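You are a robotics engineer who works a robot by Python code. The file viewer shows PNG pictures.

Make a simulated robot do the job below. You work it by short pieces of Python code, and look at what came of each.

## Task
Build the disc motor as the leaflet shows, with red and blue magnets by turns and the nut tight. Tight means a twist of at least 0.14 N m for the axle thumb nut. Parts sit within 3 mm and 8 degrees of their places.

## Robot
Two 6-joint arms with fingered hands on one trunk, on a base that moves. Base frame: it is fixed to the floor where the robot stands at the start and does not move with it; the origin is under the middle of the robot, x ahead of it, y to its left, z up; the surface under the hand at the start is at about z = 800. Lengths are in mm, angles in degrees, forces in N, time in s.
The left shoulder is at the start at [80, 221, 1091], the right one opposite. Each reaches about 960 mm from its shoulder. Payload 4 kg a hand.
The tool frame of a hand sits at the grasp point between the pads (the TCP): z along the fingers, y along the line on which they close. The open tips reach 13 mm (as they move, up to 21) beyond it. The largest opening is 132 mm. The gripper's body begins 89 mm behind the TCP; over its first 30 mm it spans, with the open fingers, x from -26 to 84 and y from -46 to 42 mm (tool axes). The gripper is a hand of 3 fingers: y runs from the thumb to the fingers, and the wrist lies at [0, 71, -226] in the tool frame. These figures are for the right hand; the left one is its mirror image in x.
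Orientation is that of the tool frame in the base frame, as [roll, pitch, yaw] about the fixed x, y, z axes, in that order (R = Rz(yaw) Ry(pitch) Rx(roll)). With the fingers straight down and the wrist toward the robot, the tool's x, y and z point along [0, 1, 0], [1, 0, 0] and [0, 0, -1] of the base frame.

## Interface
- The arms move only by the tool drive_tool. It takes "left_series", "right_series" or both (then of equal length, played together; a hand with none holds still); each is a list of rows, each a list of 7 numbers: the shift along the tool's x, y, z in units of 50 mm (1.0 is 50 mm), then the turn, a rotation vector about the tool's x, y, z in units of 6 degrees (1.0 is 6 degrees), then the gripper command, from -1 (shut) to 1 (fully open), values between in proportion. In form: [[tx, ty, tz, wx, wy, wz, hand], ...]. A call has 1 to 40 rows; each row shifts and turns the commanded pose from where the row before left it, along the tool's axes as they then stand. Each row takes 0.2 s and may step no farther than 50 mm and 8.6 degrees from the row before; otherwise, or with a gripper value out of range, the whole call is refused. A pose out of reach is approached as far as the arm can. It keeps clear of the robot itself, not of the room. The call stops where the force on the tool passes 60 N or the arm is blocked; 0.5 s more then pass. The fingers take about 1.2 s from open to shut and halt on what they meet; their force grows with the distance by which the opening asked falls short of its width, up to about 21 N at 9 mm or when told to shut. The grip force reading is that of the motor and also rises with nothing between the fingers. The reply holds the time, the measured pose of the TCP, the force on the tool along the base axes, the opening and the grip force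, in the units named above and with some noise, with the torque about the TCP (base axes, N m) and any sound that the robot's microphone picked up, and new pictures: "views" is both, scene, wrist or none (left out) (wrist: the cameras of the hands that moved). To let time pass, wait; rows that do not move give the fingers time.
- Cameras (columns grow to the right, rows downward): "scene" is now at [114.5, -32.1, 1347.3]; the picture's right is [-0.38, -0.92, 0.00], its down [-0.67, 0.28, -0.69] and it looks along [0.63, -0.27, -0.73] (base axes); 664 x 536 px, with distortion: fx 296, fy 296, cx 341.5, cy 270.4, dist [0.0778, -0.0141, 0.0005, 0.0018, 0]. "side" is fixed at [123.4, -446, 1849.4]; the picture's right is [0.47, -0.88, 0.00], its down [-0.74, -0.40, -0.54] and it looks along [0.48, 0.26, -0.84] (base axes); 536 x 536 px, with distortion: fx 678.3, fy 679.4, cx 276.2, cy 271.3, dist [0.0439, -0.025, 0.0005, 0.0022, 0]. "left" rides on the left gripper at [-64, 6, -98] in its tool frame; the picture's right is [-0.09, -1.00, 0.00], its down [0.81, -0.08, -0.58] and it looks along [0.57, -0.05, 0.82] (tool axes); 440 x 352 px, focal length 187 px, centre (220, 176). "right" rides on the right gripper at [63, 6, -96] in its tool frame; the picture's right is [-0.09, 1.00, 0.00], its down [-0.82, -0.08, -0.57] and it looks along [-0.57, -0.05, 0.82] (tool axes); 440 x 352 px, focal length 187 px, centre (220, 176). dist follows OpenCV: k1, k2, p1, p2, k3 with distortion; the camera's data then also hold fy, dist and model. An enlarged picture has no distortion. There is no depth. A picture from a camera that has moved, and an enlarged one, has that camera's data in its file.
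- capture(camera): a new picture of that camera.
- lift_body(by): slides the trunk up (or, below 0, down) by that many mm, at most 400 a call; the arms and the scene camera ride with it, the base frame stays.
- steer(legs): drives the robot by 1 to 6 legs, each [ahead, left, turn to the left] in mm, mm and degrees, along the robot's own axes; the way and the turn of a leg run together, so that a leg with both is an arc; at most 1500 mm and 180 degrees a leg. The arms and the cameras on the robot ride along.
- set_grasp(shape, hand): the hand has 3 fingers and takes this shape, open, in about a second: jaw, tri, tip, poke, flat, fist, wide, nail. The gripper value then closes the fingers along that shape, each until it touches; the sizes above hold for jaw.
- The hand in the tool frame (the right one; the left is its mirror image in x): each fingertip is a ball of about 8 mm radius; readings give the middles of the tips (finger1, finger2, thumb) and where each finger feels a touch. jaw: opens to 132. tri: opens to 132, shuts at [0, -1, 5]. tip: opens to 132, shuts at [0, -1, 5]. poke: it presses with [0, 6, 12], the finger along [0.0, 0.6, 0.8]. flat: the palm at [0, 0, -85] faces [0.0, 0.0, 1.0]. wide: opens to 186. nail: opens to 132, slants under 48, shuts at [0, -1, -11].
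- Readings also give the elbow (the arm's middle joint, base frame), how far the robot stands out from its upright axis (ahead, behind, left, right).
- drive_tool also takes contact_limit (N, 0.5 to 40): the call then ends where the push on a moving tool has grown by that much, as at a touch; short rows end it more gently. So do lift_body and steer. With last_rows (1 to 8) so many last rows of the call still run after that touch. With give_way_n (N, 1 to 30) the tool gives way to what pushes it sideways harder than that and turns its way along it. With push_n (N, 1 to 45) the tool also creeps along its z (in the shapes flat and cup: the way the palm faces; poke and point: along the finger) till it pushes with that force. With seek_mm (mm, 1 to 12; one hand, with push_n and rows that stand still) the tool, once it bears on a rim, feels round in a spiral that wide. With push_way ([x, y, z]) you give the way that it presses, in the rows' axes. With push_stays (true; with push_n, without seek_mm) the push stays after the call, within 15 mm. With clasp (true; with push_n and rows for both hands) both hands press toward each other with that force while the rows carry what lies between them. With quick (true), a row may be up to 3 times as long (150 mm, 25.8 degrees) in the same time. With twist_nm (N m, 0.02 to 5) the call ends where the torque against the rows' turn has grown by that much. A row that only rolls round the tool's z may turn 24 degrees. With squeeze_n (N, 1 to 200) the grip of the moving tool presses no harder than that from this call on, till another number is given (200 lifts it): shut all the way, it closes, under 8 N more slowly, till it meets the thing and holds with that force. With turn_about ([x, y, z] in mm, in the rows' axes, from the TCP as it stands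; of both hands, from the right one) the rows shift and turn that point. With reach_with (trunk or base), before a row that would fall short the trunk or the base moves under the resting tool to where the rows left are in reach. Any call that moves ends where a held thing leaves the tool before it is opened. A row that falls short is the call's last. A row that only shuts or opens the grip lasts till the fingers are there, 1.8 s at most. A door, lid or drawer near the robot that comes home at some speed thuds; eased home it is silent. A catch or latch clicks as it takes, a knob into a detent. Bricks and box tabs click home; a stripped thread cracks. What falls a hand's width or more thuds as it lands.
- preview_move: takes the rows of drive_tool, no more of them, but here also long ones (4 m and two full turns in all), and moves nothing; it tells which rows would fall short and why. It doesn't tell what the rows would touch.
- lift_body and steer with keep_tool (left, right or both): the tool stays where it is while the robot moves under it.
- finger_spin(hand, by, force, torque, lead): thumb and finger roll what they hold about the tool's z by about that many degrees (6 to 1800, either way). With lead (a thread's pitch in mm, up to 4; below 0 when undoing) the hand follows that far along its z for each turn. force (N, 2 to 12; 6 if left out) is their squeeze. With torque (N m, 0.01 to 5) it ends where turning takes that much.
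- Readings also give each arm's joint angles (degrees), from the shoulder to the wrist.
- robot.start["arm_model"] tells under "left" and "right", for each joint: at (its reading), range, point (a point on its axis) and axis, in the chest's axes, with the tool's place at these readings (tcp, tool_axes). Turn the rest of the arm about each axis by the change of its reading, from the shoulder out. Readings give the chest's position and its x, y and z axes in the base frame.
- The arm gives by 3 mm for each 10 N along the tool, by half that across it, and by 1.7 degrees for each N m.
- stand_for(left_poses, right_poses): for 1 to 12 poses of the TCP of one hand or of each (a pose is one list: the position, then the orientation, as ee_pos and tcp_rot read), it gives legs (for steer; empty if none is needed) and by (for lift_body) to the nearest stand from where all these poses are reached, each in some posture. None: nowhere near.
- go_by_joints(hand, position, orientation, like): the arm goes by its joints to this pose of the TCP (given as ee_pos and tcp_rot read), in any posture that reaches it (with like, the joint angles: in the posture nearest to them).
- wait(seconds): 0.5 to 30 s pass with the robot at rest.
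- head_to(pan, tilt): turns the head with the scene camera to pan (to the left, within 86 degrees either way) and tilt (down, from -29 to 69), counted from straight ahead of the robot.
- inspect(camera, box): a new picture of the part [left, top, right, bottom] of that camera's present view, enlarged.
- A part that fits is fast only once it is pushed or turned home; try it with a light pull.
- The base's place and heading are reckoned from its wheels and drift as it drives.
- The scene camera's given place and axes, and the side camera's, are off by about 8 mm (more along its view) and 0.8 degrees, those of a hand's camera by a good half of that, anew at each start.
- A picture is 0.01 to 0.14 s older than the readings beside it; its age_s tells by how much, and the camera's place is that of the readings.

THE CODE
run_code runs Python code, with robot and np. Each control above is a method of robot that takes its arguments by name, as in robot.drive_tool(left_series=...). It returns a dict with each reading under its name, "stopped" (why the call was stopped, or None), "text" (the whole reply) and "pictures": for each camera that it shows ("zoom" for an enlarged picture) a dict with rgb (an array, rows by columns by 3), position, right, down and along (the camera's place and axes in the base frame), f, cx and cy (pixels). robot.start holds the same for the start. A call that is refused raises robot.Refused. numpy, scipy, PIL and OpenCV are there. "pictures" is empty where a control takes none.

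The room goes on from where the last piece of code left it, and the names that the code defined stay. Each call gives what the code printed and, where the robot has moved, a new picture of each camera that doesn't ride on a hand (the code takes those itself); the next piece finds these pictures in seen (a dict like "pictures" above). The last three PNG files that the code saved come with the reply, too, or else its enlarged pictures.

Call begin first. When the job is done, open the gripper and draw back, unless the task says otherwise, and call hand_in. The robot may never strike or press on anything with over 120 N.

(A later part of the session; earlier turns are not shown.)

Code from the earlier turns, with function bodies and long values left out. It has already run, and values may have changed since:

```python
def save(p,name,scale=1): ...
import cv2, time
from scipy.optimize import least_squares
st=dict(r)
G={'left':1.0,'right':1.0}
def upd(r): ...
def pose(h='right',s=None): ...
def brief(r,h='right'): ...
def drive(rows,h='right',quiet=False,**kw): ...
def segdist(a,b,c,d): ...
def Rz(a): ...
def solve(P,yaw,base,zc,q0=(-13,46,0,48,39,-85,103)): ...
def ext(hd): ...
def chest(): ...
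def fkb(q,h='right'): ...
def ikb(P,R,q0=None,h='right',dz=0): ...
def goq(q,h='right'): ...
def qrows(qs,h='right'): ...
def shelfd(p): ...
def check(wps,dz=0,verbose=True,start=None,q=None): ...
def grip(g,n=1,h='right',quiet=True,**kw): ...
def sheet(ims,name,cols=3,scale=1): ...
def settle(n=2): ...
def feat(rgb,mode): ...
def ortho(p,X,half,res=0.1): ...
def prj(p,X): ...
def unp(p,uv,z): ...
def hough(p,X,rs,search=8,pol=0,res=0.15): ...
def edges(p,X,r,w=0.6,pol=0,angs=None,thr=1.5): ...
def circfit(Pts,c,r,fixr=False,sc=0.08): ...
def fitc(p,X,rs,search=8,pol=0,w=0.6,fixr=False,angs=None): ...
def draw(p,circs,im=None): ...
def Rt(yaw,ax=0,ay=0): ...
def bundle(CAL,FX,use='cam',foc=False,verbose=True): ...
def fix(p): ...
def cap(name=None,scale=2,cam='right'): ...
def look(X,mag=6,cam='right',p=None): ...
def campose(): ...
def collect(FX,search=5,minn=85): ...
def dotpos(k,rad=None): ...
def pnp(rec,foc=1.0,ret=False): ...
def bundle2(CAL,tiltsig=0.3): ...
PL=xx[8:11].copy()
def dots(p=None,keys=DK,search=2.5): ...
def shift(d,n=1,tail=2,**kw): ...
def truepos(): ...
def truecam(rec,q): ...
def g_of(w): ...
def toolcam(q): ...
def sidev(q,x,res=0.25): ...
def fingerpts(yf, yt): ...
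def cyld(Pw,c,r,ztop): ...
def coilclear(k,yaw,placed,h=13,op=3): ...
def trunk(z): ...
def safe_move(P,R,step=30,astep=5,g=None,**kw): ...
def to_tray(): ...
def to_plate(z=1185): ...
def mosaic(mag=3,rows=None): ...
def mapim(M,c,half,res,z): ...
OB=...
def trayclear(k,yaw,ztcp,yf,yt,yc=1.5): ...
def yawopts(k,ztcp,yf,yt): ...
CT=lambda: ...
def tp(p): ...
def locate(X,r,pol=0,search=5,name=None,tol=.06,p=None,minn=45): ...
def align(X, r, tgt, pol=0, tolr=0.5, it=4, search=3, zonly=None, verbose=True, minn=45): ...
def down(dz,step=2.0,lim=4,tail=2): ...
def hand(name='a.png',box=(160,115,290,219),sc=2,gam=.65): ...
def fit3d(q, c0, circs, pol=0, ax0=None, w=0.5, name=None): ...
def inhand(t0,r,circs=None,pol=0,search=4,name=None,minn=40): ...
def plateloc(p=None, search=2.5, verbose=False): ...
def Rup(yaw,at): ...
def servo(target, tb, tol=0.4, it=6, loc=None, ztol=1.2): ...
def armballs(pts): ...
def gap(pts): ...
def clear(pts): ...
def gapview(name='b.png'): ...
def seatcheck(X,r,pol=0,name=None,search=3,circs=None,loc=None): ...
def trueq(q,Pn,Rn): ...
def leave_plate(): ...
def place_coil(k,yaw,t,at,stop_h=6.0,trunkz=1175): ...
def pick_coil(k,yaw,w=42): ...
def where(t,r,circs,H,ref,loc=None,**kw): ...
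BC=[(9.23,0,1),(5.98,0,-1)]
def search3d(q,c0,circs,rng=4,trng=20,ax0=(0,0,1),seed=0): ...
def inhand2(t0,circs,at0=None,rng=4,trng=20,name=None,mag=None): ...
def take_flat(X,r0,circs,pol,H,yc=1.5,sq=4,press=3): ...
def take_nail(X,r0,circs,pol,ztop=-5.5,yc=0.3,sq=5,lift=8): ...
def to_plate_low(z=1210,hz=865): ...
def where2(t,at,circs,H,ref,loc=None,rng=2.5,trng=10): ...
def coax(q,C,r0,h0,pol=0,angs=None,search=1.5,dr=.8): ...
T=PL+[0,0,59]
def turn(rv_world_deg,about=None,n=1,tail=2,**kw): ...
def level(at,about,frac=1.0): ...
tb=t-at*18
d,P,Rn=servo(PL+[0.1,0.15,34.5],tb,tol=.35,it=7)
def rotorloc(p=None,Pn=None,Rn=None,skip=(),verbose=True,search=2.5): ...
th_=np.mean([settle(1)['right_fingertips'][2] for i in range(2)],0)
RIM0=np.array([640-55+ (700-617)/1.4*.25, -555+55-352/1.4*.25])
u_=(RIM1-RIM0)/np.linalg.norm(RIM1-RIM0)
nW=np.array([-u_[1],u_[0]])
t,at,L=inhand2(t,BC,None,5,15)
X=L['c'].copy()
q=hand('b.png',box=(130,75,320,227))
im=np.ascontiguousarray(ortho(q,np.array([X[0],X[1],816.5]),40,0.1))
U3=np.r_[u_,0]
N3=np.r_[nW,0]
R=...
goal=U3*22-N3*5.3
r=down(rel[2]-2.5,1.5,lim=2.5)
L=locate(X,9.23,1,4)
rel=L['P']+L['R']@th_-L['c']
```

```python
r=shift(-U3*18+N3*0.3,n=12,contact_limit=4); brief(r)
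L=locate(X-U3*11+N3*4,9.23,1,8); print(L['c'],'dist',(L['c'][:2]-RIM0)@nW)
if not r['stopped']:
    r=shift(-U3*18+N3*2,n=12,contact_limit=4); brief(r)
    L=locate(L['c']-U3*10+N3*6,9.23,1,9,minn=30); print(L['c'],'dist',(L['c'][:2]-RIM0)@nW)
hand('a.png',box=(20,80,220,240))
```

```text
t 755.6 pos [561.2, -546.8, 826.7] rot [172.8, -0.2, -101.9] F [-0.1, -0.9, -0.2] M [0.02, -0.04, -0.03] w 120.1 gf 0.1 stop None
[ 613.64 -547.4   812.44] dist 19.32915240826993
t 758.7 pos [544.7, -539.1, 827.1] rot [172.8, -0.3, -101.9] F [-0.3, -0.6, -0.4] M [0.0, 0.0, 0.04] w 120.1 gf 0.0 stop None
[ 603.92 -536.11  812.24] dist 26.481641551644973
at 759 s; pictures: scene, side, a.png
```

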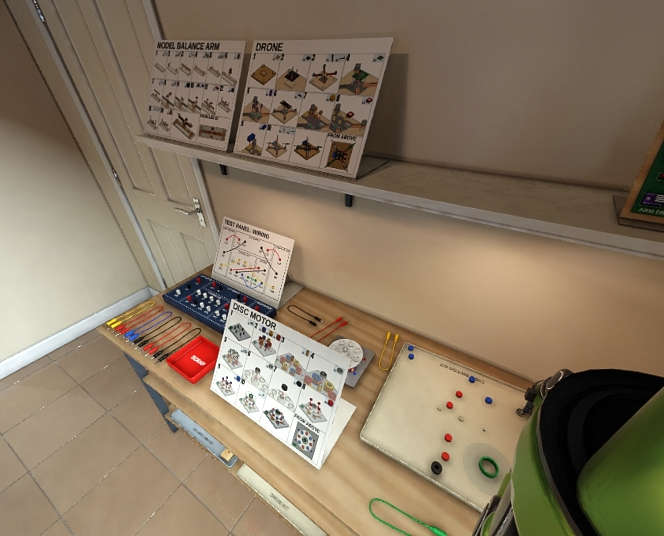

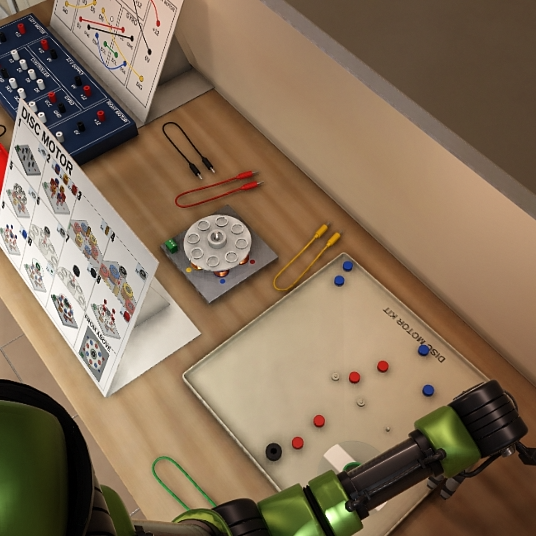

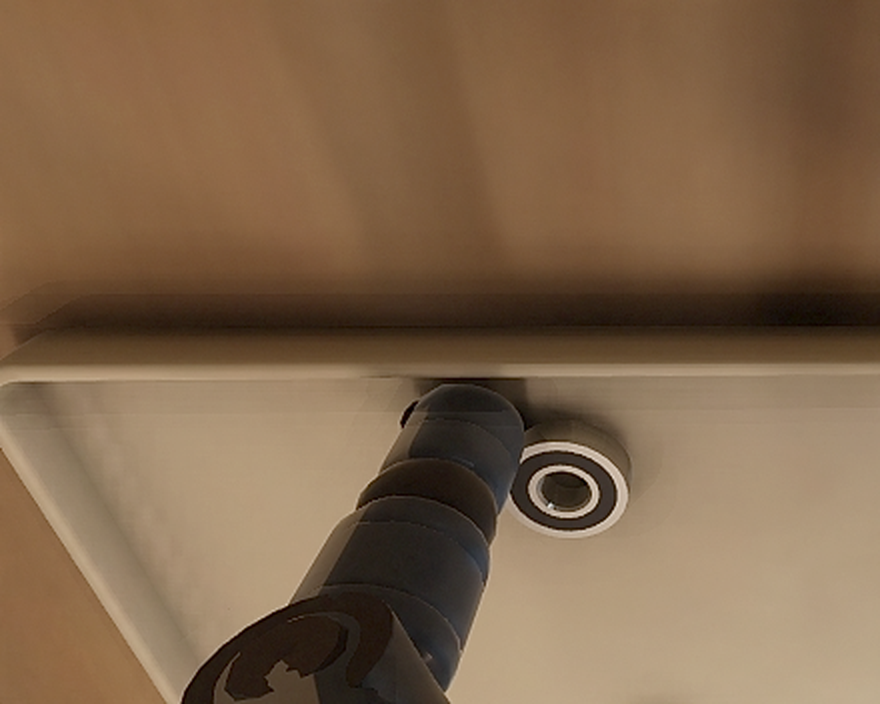

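```python
dv=(-U3*0.6+N3*0.8)
r=shift(dv*12,n=8,contact_limit=4); r=shift(-dv*3); r=shift([0,0,38],n=6)
r=upd(robot.set_grasp(shape='nail',hand='right')); G['right']=1; r=grip(g_of(27),2)
X=L['c']+dv*12
safe_move(X+[0,0,25],Rt(-102),step=10,astep=3); settle()
L=locate(X,9.23,1,8); X=L['c']; print(X,'dist',(X[:2]-RIM0)@nW)
t,at,L=take_nail(X,9.23,BC,1,ztop=-5.8)
r=upd(robot.wait(seconds=4)); t,at,L=inhand2(t,BC,at,2,8)
hand(box=(150,115,300,235))
```

```text
[ 599.43 -524.61  810.91] dist 35.674972281696
  tool [ 0.59  1.14 25.84] n 120 d [-0.8  -0.29  0.  ]
  tool [ 0.63  1.01 25.75] n 120 d [-0.69 -0.36  0.  ]
  tool [ 0.89  0.61 26.27] n 120 d [-0.36 -0.69  0.  ]
  tool [ 0.39  0.37 26.36] n 120 d [-0.04 -0.27  0.  ]
  down 29.155894851334942 went 27.9 F [-0.1, -0.6, 0.7] stop None
  tool [ 0.23  0.18 -2.61] n 120 d [ 0.09 -0.23 -3.19]
  tool [ 0.33  0.73 -6.04] n 120 d [-0.49 -0.23  0.24]
  tool [ 0.4   0.41 -5.57] n 120 d [-0.19 -0.36 -0.23]
t 777.9 pos [599.3, -524.4, 807.3] rot [-179.8, 0.3, -101.8] F [-0.7, 0.3, 1.8] M [0.01, -0.02, 0.02] w 10.1 gf 4.4 stop None
   > right_touch: [[6.6, 7.6, -2.7], [-7.1, 7.1, -4.1], [0.9, -11.8, -3.2]]
[[12.3, 12.6, -10.0], [-12.4, 12.9, -11.1], [-0.1, -13.7, -12.8]]
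  inhand [ 0.64 -0.76 -4.92] tilt(tool x,y) [-0.36 -0.37] world [ 0.12 -0.07] (204, 0.028) 43.0 z 811.7
t 779.2 pos [599.0, -525.3, 813.2] rot [-179.9, 0.3, -101.8] F [0.9, -0.4, 0.0] M [0.04, -0.03, -0.02] w 9.6 gf 5.1 stop None
   > right_touch: [[6.7, 8.1, -2.6], [-6.9, 6.4, -2.8], [0.2, -11.7, -3.5]]
  inhand [ 0.65 -0.77 -4.79] tilt(tool x,y) [-1.68 -0.11] world [0.25 1.33] (199, 0.026) 43.1 z 819.0
  inhand [ 0.65 -0.84 -4.79] tilt(tool x,y) [-2.03 -0.62] world [0.83 1.56] (200, 0.03) 42.9 z 819.0
at 783 s; pictures: scene, side, a.png
```

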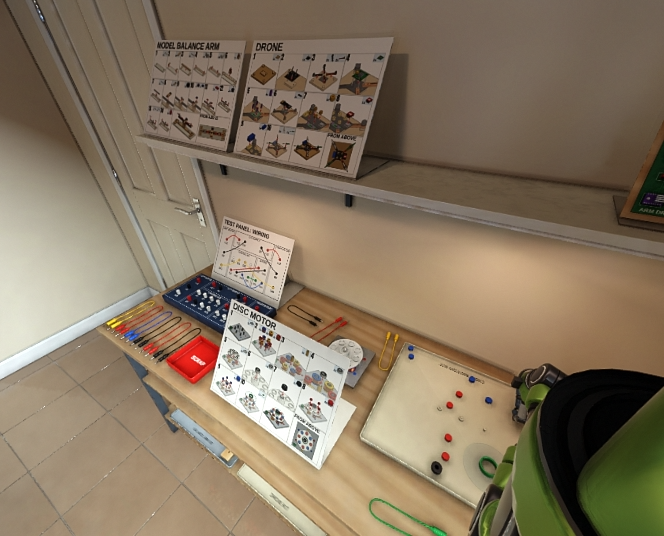

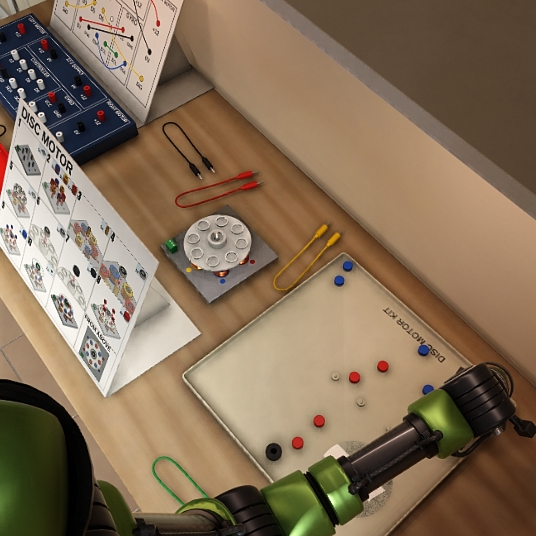

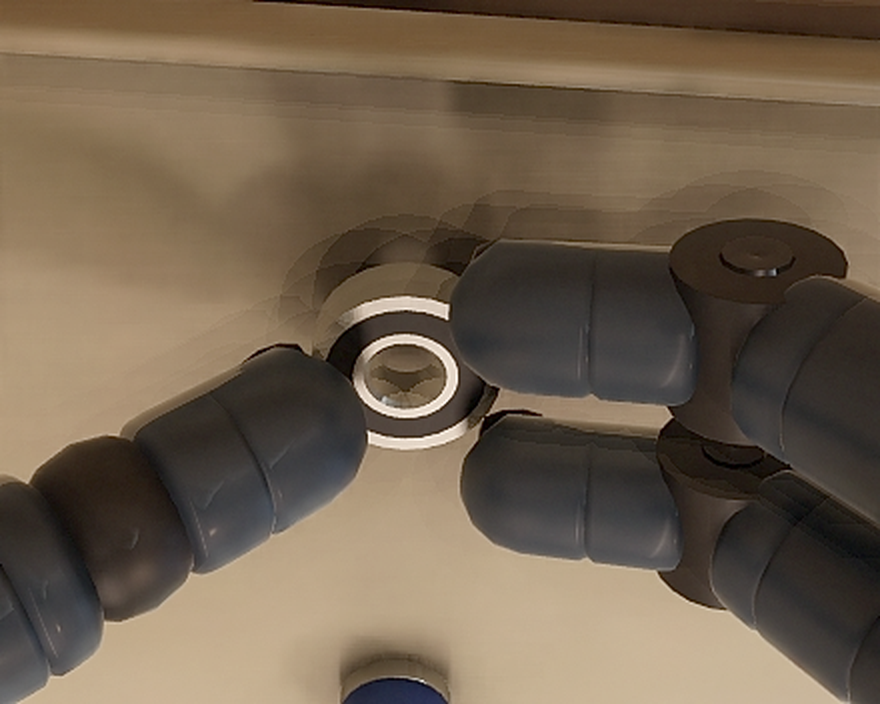

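```python
OB.pop('bear2',None)
P,R=pose(); safe_move(P+[0,0,20],R,step=6)
safe_move([650,-380,835],Rt(-55),step=10,astep=3); t,at,L=inhand2(t,BC,at,2,8)
safe_move([675,-260,835],Rt(-25),step=10,astep=3); t,at,L=inhand2(t,BC,at,2,8)
assert t[2]<-4.0
to_plate_low(); t,at,L=inhand2(t,BC,at,2,8); tb=t-at*7
T=PL+[0,0,59]; R=Rup(-15,at)
safe_move([695,-110,888],R,step=10,astep=3)
safe_move(T+[0,0,13]-R@tb,R,step=10,astep=3); settle()
t,at,L=inhand2(t,BC,at,2,8); tb=t-at*7; R=Rup(-15,at)
safe_move(T+[0,0,7]-R@tb,R,step=4,astep=2); settle()
x=rotorloc()
t,at,L=inhand2(t,BC,at,2,8); tb=t-at*7
d,P,Rn=servo(T+[0,0,2.5],tb,tol=.4,it=8); t,at,L=inhand2(t,BC,at,2,8); print(T-(P+Rn@(t-at*7))); hand(box=(150,105,300,225))
```

```text
Traceback (most recent call last):
  File "code108", line 4, in <module>
    safe_move([650,-380,835],Rt(-55),step=10,astep=3); t,at,L=inhand2(t,BC,at,2,8)
    ~~~~~~~~~^^^^^^^^^^^^^^^^^^^^^^^^^^^^^^^^^^^^^^^^
  File "code47", line 12, in safe_move
    assert not r['stopped'],r['stopped']
           ^^^^^^^^^^^^^^^^
AssertionError: stopped in row 2 (right hand): the held thing left the tool; the commanded pose is now the measured one
at 785 s; pictures: scene, side
```

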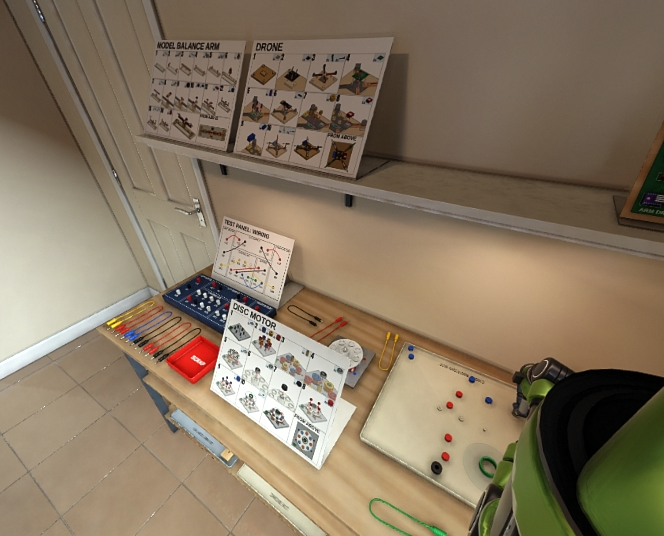

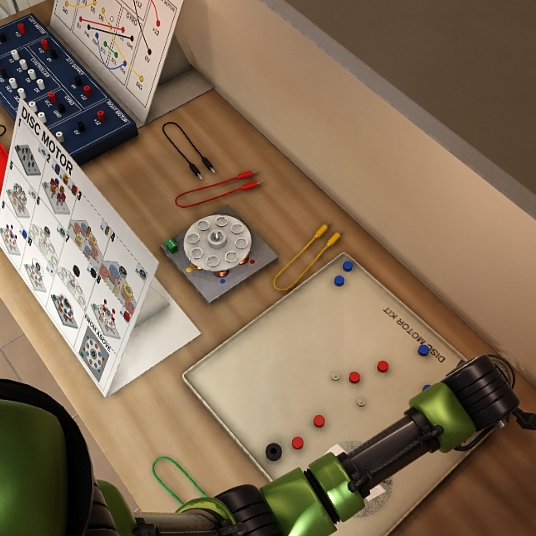

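```python
print(st['text'][-1200:])
r=grip(g_of(46),2); shift([0,0,20],n=4)
hand('a.png',box=(70,30,370,270))
```

```text
614.5, 986.8]
left_tcp_rot: [159.1, -20.1, 132.8]
left_ft_force: [0.3, 1.0, 0.1]
left_moment: [-0.03, 0.03, -0.02]
left_grip_width: 132.0
left_finger_force: 0.1
left_shape: jaw
left_fingertips: [[-11.7, 73.7, 4.4], [11.6, 74.4, 5.3], [0.0, -75.4, 4.4]]
left_joint angles: [60.1, 19.5, 0.0, 104.5, -29.7, -114.9, -68.1]
left_elbow: [-187.3, 242.9, 1048.3]
right_ee_pos: [601.3, -522.3, 833.7]
right_tcp_rot: [-179.9, 0.4, -100.8]
right_ft_force: [0.3, 0.3, -0.2]
right_moment: [-0.01, 0.02, -0.01]
right_grip_width: 0.0
right_finger_force: 5.2
right_shape: nail
right_fingertips: [[12.3, 5.3, -11.7], [-11.9, 4.8, -11.5], [0.0, -6.9, -11.5]]
right_joint angles: [70.8, 15.9, 0.0, 84.0, 15.3, -62.5, 156.9]
right_elbow: [236.7, -331.5, 1038.0]
right joints allow a turn about the tool's z of: [10.0, -110.0]
trunk travel left (down, up): [-642.0, 198.0]
robot x, y, heading: [-83.5, -133.8, 39.2]
stands out: [407.0, 290.0, 725.0, 790.0]
chest position: [-81.9, -136.9, 1389.4]
chest axes: [[0.7751, 0.6318, -0.0013], [-0.6318, 0.7751, 0.0001], [0.0011, 0.0007, 1.0]]
head pan, tilt: [-30.1, 35.1]
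stopped in row 2 (right hand): the held thing left the tool; the commanded pose is now the measured one
at 788 s; pictures: scene, side, a.png
```

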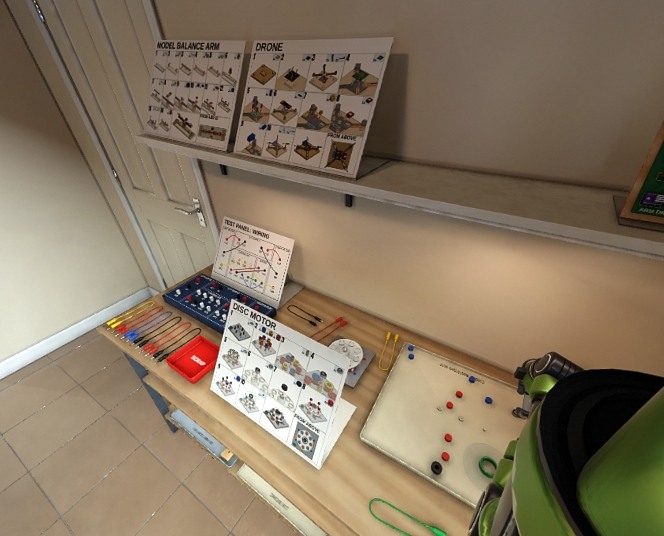

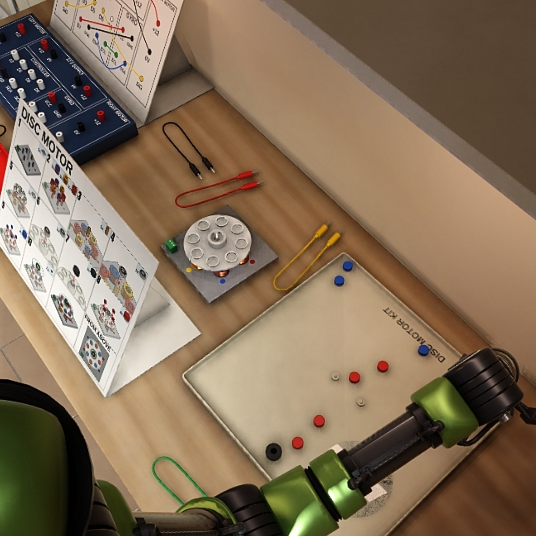

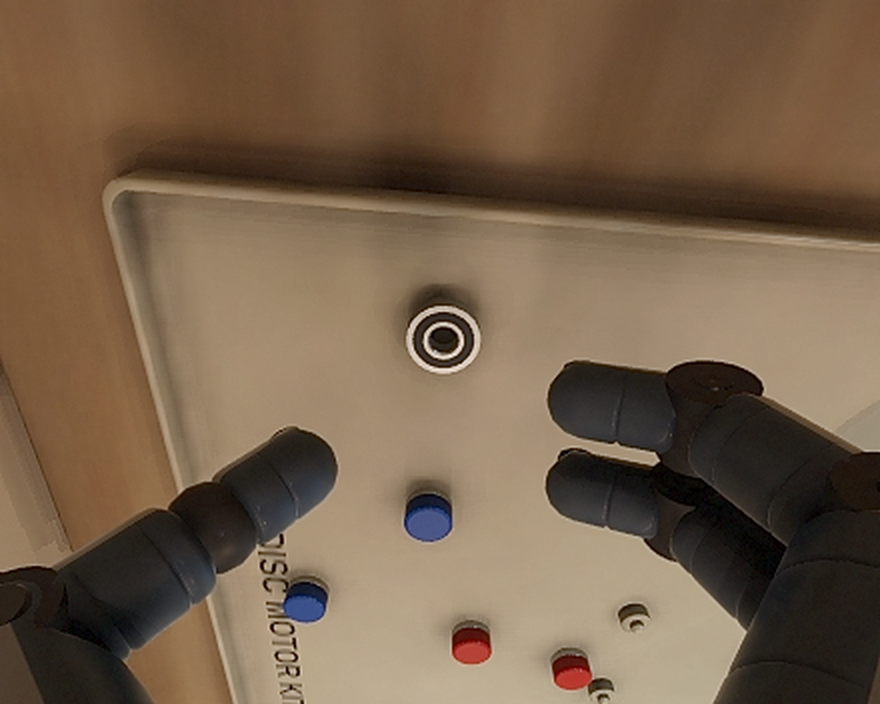

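```python
grip(g_of(27),2)
L=locate([598,-524,811.7],9.23,1,9); X=L['c']; print(X,'dist',(X[:2]-RIM0)@nW)
safe_move(X+[0,0,22],Rt(-90),step=8,astep=3); settle()
t,at,L=take_nail(X,9.23,BC,1,ztop=-7.0,lift=7)
for i in range(3):
    r=shift([-6,12,0],n=2,tail=1); assert not r['stopped']
    r=turn([0,0,8],n=3,tail=1); assert not r['stopped']
    r=upd(robot.wait(seconds=3)); t,at,L=inhand2(t,BC,at,2,8)
brief(r); hand(box=(150,115,300,235))
```

```text
[ 599.73 -522.44  811.13] dist 37.814834595514064
  tool [-0.33  0.37 21.29] n 120 d [0.06 0.38 0.  ]
  down 25.28587307461288 went 25.6 F [0.8, -0.3, 1.3] stop None
  tool [-0.16  0.47 -4.83] n 120 d [-0.16  0.16 -2.17]
  tool [ 0.27  0.04 -7.68] n 120 d [ 0.25 -0.28  0.68]
t 797.3 pos [598.6, -522.8, 804.9] rot [-179.5, 0.2, -90.2] F [-0.9, -0.1, 2.4] M [0.05, -0.02, 0.0] w 11.5 gf 5.0 stop None
   > right_touch: [[6.9, 7.8, -2.6], [-6.8, 8.6, -3.0], [1.1, -10.9, -3.9]]
[[12.4, 12.5, -11.5], [-11.8, 14.2, -11.0], [-0.2, -13.0, -13.1]]
  inhand [ 0.18 -0.21 -7.12] tilt(tool x,y) [-0.15 -5.97] world [5.65 0.01] (191, 0.027) 42.3 z 813.3
t 798.6 pos [599.7, -522.6, 811.4] rot [-179.8, 0.1, -90.2] F [0.8, -0.2, 0.1] M [0.0, -0.01, -0.01] w 10.7 gf 5.2 stop None
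   > right_touch: [[7.2, 8.4, -3.4], [-6.0, 8.6, -3.1], [1.1, -10.9, -3.4]]
  inhand [ 0.2  -1.01 -6.85] tilt(tool x,y) [-1.1  -8.34] world [8.06 0.92] (189, 0.027) 42.9 z 817.7
  inhand [ 0.26 -0.06 -6.68] tilt(tool x,y) [-1.13 -5.31] world [5.03 1.74] (187, 0.024) 41.4 z 818.4
  inhand [ 0.26  0.04 -6.59] tilt(tool x,y) [-1.21 -5.29] world [4.81 2.68] (186, 0.025) 41.9 z 818.4
  inhand [ 0.25  0.05 -6.56] tilt(tool x,y) [-1.17 -5.38] world [4.28 3.16] (190, 0.026) 42.2 z 817.3
t 814.3 pos [581.8, -485.9, 811.4] rot [-179.7, 0.1, -66.2] F [-1.0, 0.9, -0.6] M [-0.02, 0.01, -0.01] w 10.2 gf 4.6 stop None
   > right_touch: [[7.6, 8.6, -3.6], [-6.9, 9.0, -3.2], [2.2, -9.9, -3.3]]
at 814 s; pictures: scene, side, a.png
```

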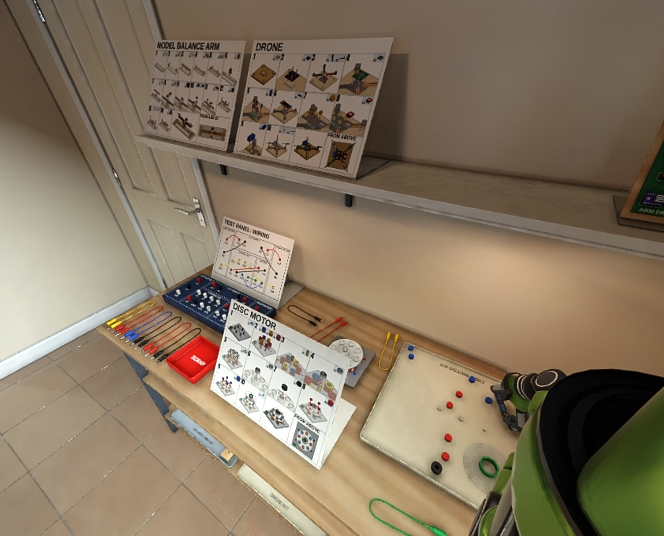

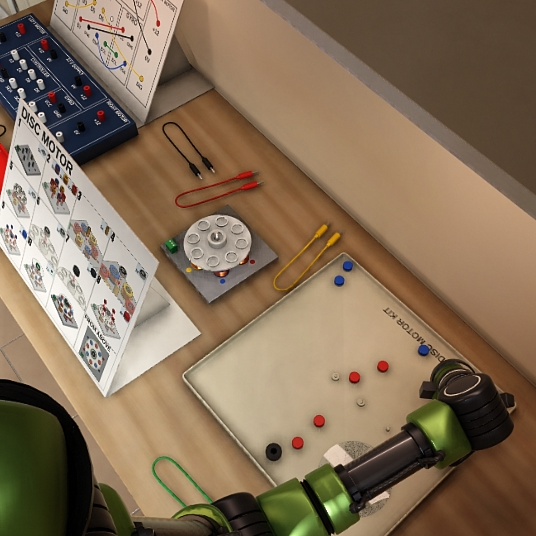

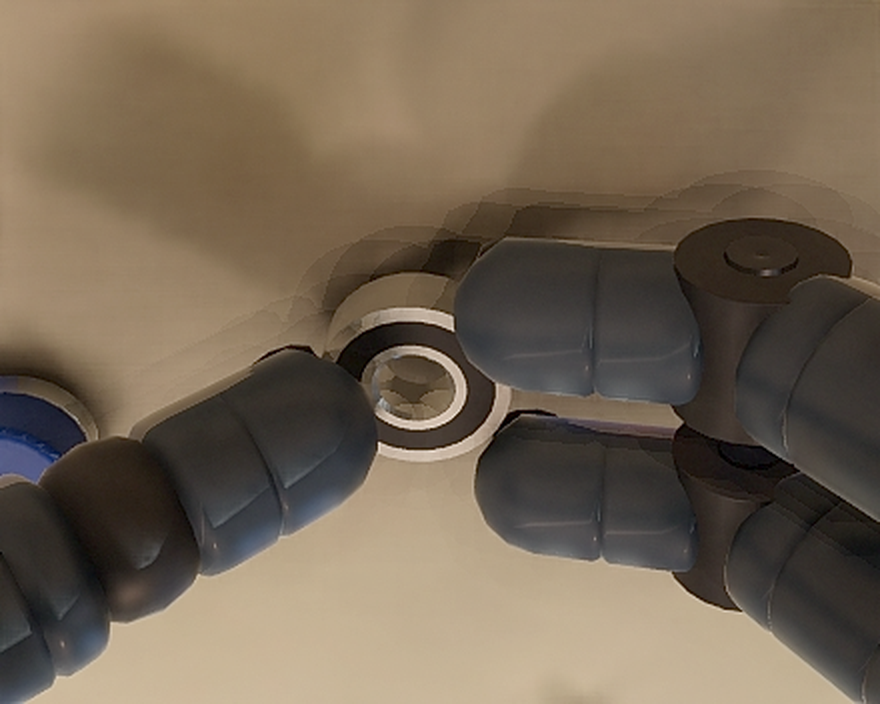

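```python
P,R=pose(); safe_move(P+[0,0,16],R,step=4)
safe_move([640,-380,828],Rt(-50),step=7,astep=2); t,at,L=inhand2(t,BC,at,2,8)
safe_move([675,-260,828],Rt(-25),step=7,astep=2); t,at,L=inhand2(t,BC,at,2,8)
assert t[2]<-5.5
P,R=pose(); safe_move([680,-230,845],R,step=5); safe_move([690,-150,860],Rt(-20),step=8,astep=2); trunk(1210)
t,at,L=inhand2(t,BC,at,2,8); tb=t-at*7; assert t[2]<-5.5
T=PL+[0,0,59]; R=Rup(-15,at)
safe_move([695,-120,888],R,step=7,astep=2)
safe_move(T+[0,0,13]-R@tb,R,step=7,astep=2); settle()
t,at,L=inhand2(t,BC,at,2,8); tb=t-at*7; R=Rup(-15,at)
safe_move(T+[0,0,7]-R@tb,R,step=4,astep=2); settle()
x=rotorloc()
t,at,L=inhand2(t,BC,at,2,8); tb=t-at*7
d,P,Rn=servo(T+[0,0,2.5],tb,tol=.4,it=8); t,at,L=inhand2(t,BC,at,2,8); print(T-(P+Rn@(t-at*7))); hand(box=(150,105,300,225))
```

```text
inhand [ 0.35 -0.2  -6.61] tilt(tool x,y) [-1.21 -6.03] world [3.75 5.03] (187, 0.024) 42.5 z 832.4
  inhand [ 0.31 -0.23 -6.51] tilt(tool x,y) [-1.13 -6.1 ] world [2.03 5.85] (188, 0.027) 41.8 z 835.5
  inhand [ 0.35 -0.29 -6.39] tilt(tool x,y) [-1.04 -6.14] world [0.94 6.16] (185, 0.026) 41.8 z 866.2
  inhand [ 0.44 -0.29 -6.44] tilt(tool x,y) [-1.02 -6.04] world [0.04 0.09] (183, 0.019) 41.8 z 894.4
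  rotor hub top rel plate [ 0.43  0.52 43.71] angle-PA -0.99 tilt [0.   0.05] [0, 1, 2, 7] rms 0.029
  inhand [ 0.45 -0.29 -6.45] tilt(tool x,y) [-1.01 -6.07] world [ 0.04 -0.35] (184, 0.023) 42.3 z 884.3
  err [ 0.03  2.26 -2.55] ['Yf', 'Bl', 'Rr']
  err [-0.25  0.11 -0.17] ['Yf', 'Bl', 'Rr']
  inhand [ 0.44 -0.3  -6.43] tilt(tool x,y) [-1.   -6.05] world [ 0.05 -0.34] (186, 0.025) 42.5 z 881.6
[-0.24  0.1  -2.65]
at 841 s; pictures: scene, side, a.png
```

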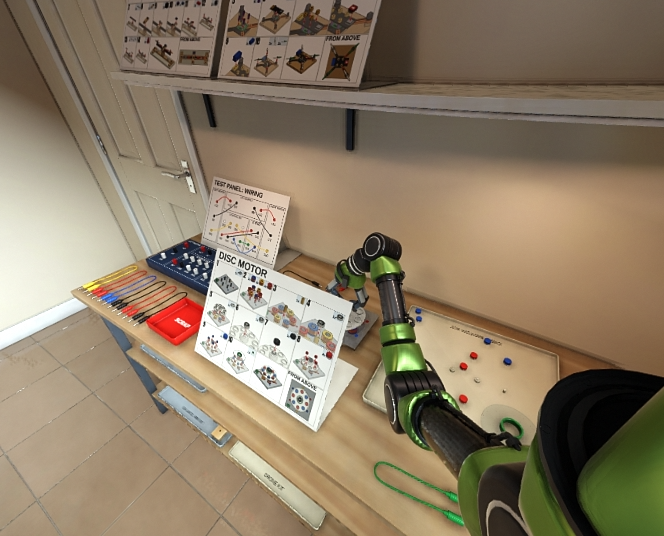

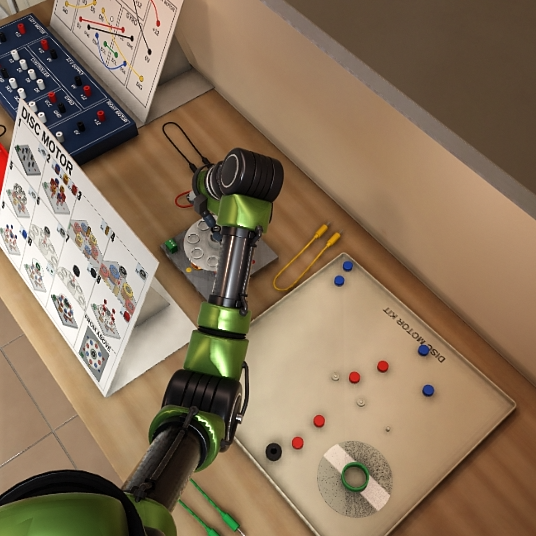

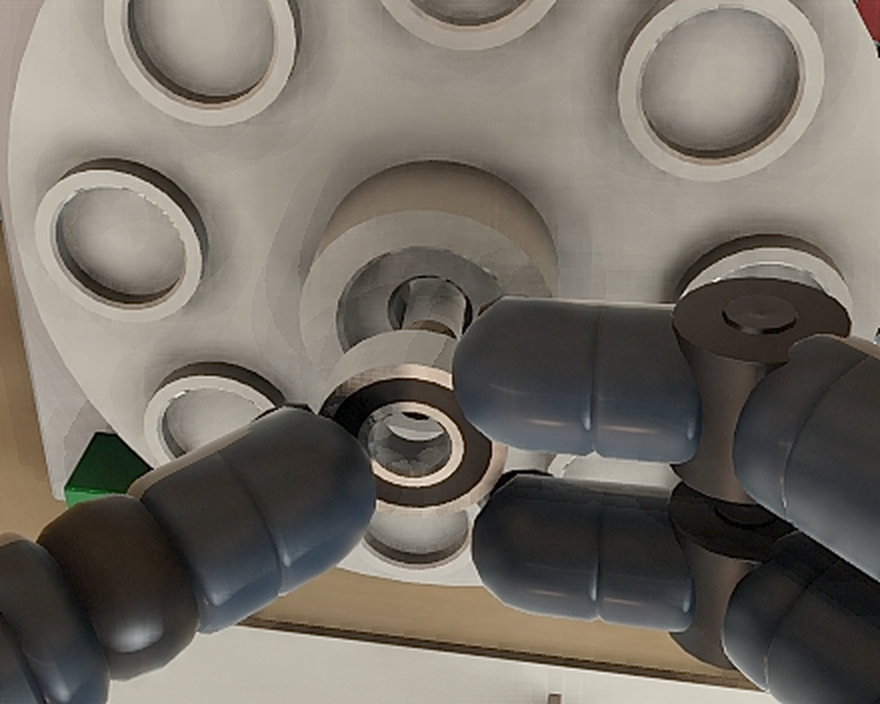

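```python
r=down(9,0.6,lim=3.2); t,at,e=where2(t,at,BC,7,PL)
if e[2]<56.5:
    r=down(e[2]-44.8,0.8,lim=3.8); t,at,e=where2(t,at,BC,7,PL)
brief(r); hand(box=(150,105,300,225))
```

```text
down 9 went 7.7 F [0.0, -0.6, -0.3] stop None
  inhand [ 0.48 -0.29 -6.33] tilt(tool x,y) [ 0.5  -5.66] world [ 1.39 -1.07] (187, 0.027) 42.3 z 872.7
  bottom rel [ 0.38 -0.21 52.32] top rel [ 0.55 -0.34 59.32]
  down 7.524191518539467 went 8.2 F [1.7, -0.5, 0.8] stop None
  inhand [ 0.52 -0.26 -6.53] tilt(tool x,y) [-0.55 -4.65] world [ 0.02 -1.78] (165, 0.029) 36.4 z 866.1
  bottom rel [-0.33  0.1  45.41] top rel [-0.32 -0.11 52.41]
t 847.0 pos [701.2, -9.2, 859.1] rot [-173.7, 1.1, -14.8] F [1.7, -0.5, 0.8] M [0.01, -0.02, -0.01] w 10.3 gf 4.8 stop None
   > right_touch: [[6.6, 8.1, -2.7], [-6.6, 8.4, -2.8], [1.4, -11.4, -4.5]]
at 847 s; pictures: scene, side, a.png
```

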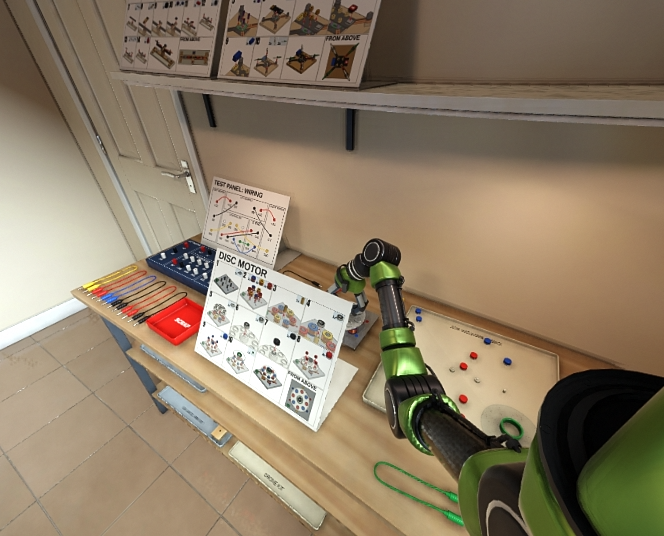

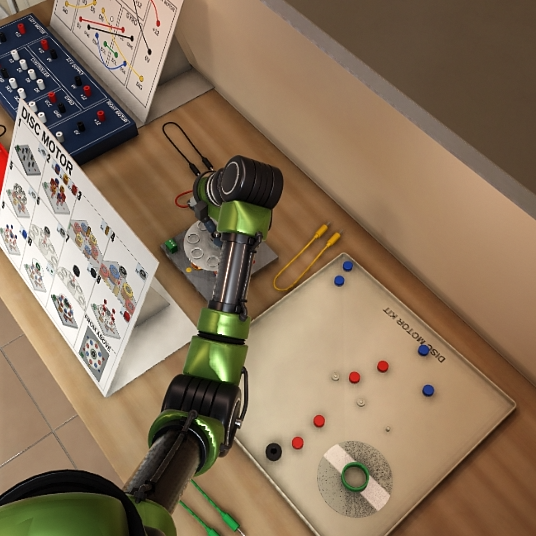

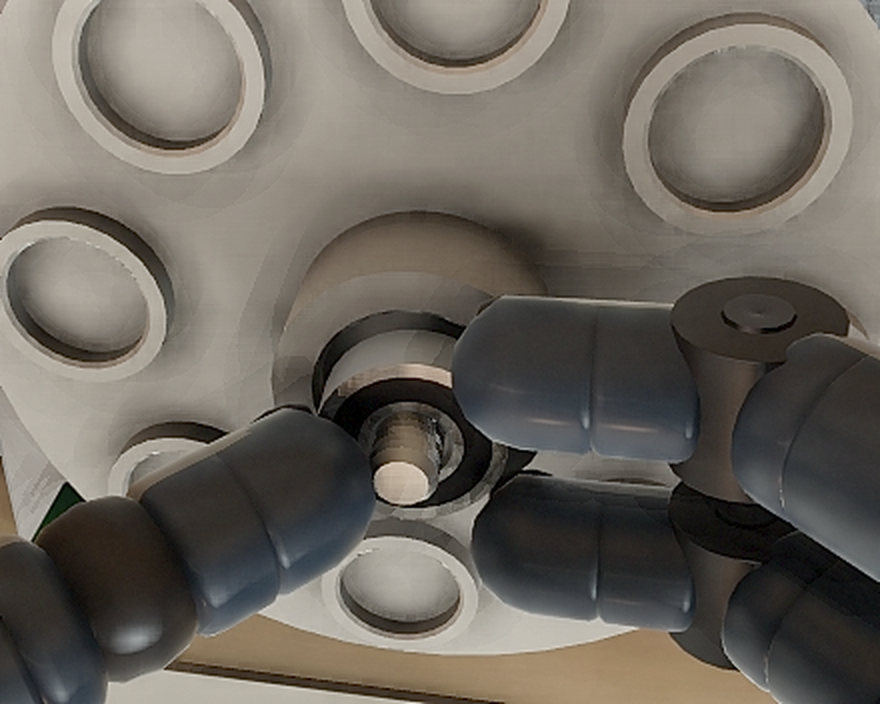

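```python
r=shift([0.8,0.3,0]); r=down(5,0.4,lim=3); t,at,e=where2(t,at,BC,7,PL); brief(r)
r=grip(g_of(24),2); r=shift([0,0,20],n=6)
seatcheck(PL+[0,0,46.7],9.23,pol=1,circs=BC,name='b.png'); x=rotorloc(); hand(box=(150,85,300,205))
```

```text
down 5 went 3.3 F [0.4, 0.3, -0.3] stop stopped in row 15 (right hand): the force on the tool changed by as much as was asked; the commanded pose now lies on the row's line, as far along as the tool got
  inhand [ 0.2  -0.05 -6.09] tilt(tool x,y) [-2.33 -5.4 ] world [-1.28 -0.35] (160, 0.038) 36.4 z 862.6
  bottom rel [ 0.13  0.11 41.33] top rel [-0.03  0.07 48.33]
t 851.2 pos [702.7, -7.7, 855.8] rot [-173.9, 1.1, -14.9] F [0.4, 0.3, -0.3] M [-0.03, 0.03, 0.0] w 10.0 gf 4.9 stop stopped in row 15 (right hand): the force on the tool changed by as much as was asked; the commanded pose now lies on the row's line, as far along as the tool got
   > right_touch: [[7.9, 9.2, -3.1], [-7.6, 7.9, -3.3], [1.4, -10.8, -4.7]]
  seat: flat [0.1  0.16 0.2 ] 3d [0.11 0.15 0.22] tilt [0.04 0.04] (195, 0.02) ['Yf', 'Bl', 'Rr']
  rotor hub top rel plate [ 0.21  0.62 43.68] angle-PA -1.38 tilt [-0.04  0.01] [0, 1, 2, 4, 7] rms 0.03
at 854 s; pictures: scene, side, b.png, a.png
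```

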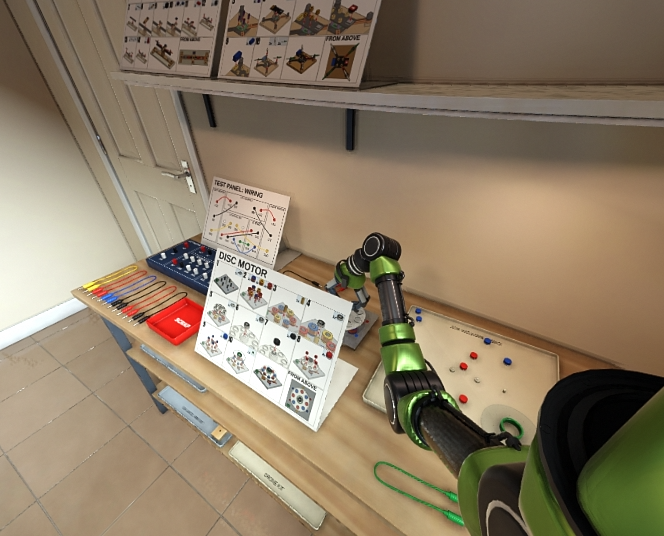

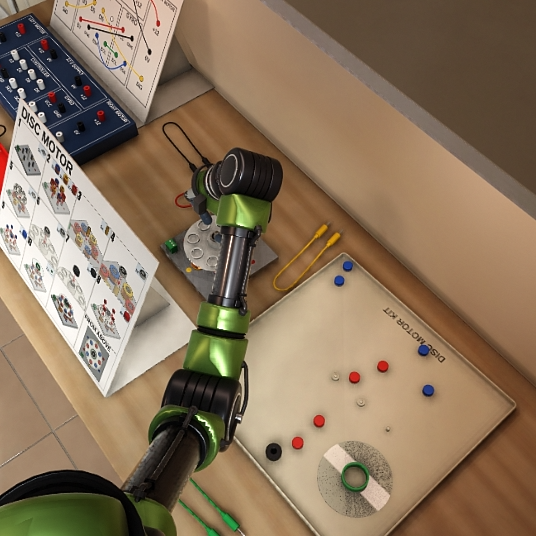

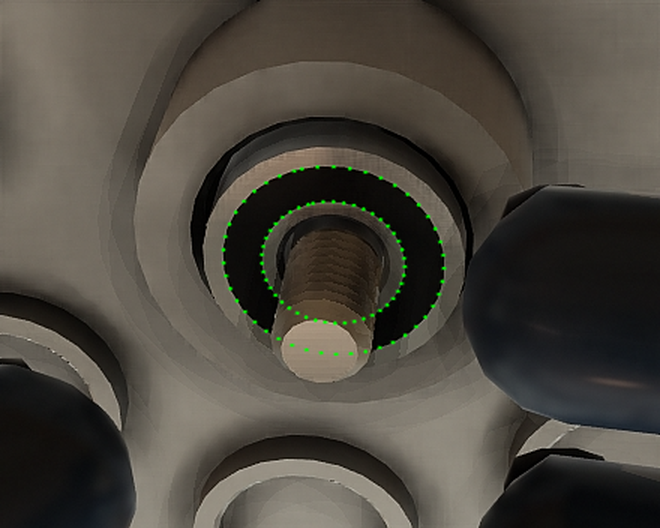

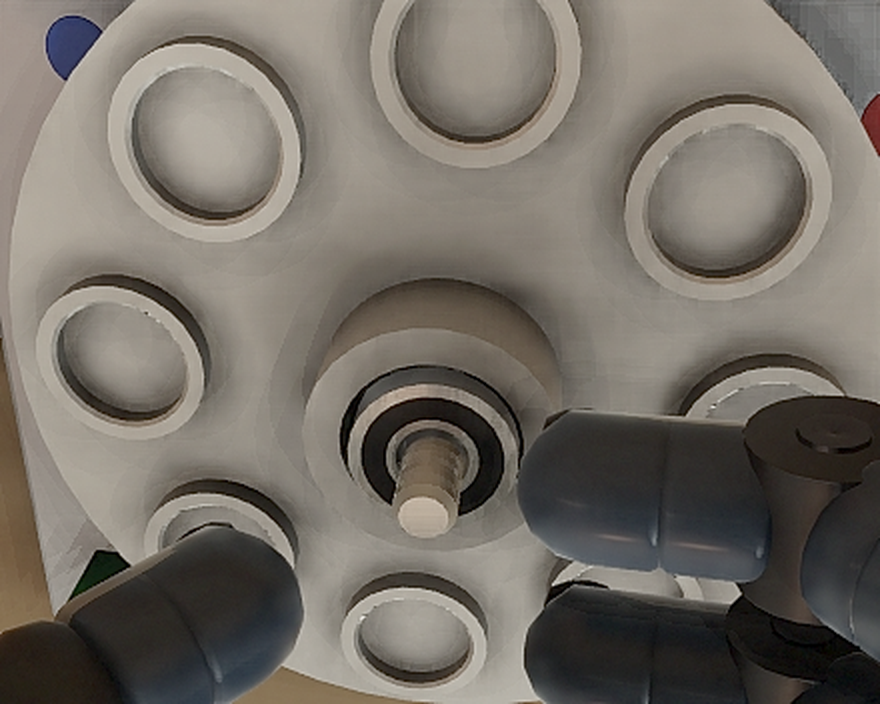

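```python
r=shift([0,0,25],n=5)
r=upd(robot.set_grasp(shape='tip',hand='right')); G['right']=1; r=grip(g_of(38),2)
leave_plate(); to_tray()
yawopts('nut',821,27,28)
X=np.array([416,-280,817.]); safe_move([480,-280,890],Rt(-45)); safe_move(X+[0,0,45],Rt(-45),step=12); settle()
NQ=[look(X,5)]; 
safe_move(X+[25,-25,30],Rt(-45),step=12); settle(); NQ.append(look(X,5))
sheet([(255*(q['rgb']/255.)**.45).astype(np.uint8) for q in NQ],'a.png',2,1.6)
```

```text
nut [(-80, -7.2, 351), (-70, -6.8, 347), (-60, -5.0, 340), (-50, -2.4, 335), (-40, 1.0, 332), (-30, 5.3, 333), (-20, 10.0, 334), (-10, 6.4, 332)]
at 871 s; pictures: scene, side, a.png
```

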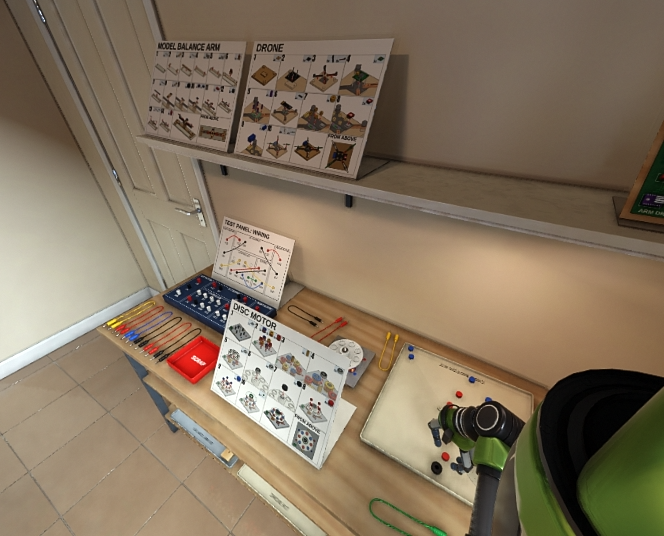

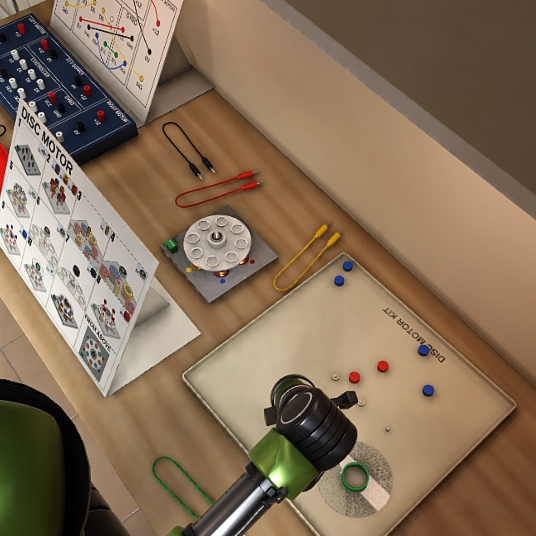

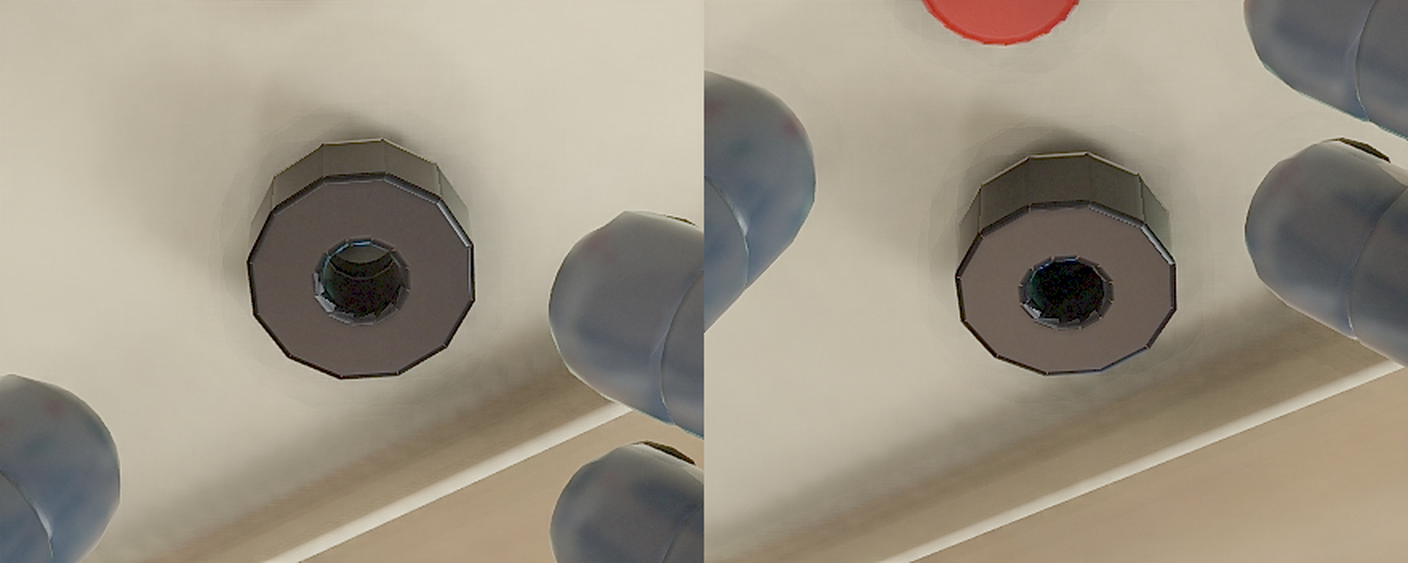

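```python
v1=np.array([(325,175),(386,173),(441,203),(474,246),(475,301),(447,349),(398,376),(340,378),(289,357),(254,313),(248,260),(274,205)])/1.6
v2=(np.array([(1028,204),(1089,201),(1143,223),(1176,263),(1177,310),(1149,349),(1101,373),(1046,374),(996,357),(961,319),(955,275),(982,231)])-[704,0])/1.6
b1=np.array([(324,143),(384,138),(440,163),(273,176)])/1.6; b2=(np.array([(1027,156),(1087,152),(1142,175),(981,184)])-[704,0])/1.6
def res(x):
    a=np.radians(x[3]-30*np.arange(12)); V=np.c_[x[0]+x[4]*np.cos(a),x[1]+x[4]*np.sin(a),np.full(12,x[2])]; B=V[[0,1,2,11]]-[0,0,x[5]]
    return np.r_[(prj(NQ[0],V)+.5-v1).ravel(),(prj(NQ[1],V)+.5-v2).ravel(),(prj(NQ[0],B)+.5-b1).ravel(),(prj(NQ[1],B)+.5-b2).ravel()]
s=min((least_squares(res,[416,-280,817,a0,13,11]) for a0 in (-30,60,150)),key=lambda s:s.cost); print(s.x,s.fun.std(),'bottom',s.x[2]-s.x[5])
NX=s.x
```

```text
[ 417.02 -282.97  822.49  148.35  -12.59    9.17] 0.8870000950070708 bottom 813.3196389189421
at 871 s; pictures: none, as the robot has not moved
```

```python
X=np.array([416,-281,816.])
safe_move(X+[75,-10,28],Rt(-20),step=12,astep=4); settle(); NQ.append(look(X,6))
safe_move(X+[-25,5,40],Rt(-20),step=12,astep=4); settle(); NQ.append(look(X,5))
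sheet([(255*(q['rgb']/255.)**.45).astype(np.uint8) for q in NQ[2:]],'a.png',2,1.6)
```

```text
at 877 s; pictures: scene, side, a.png
```

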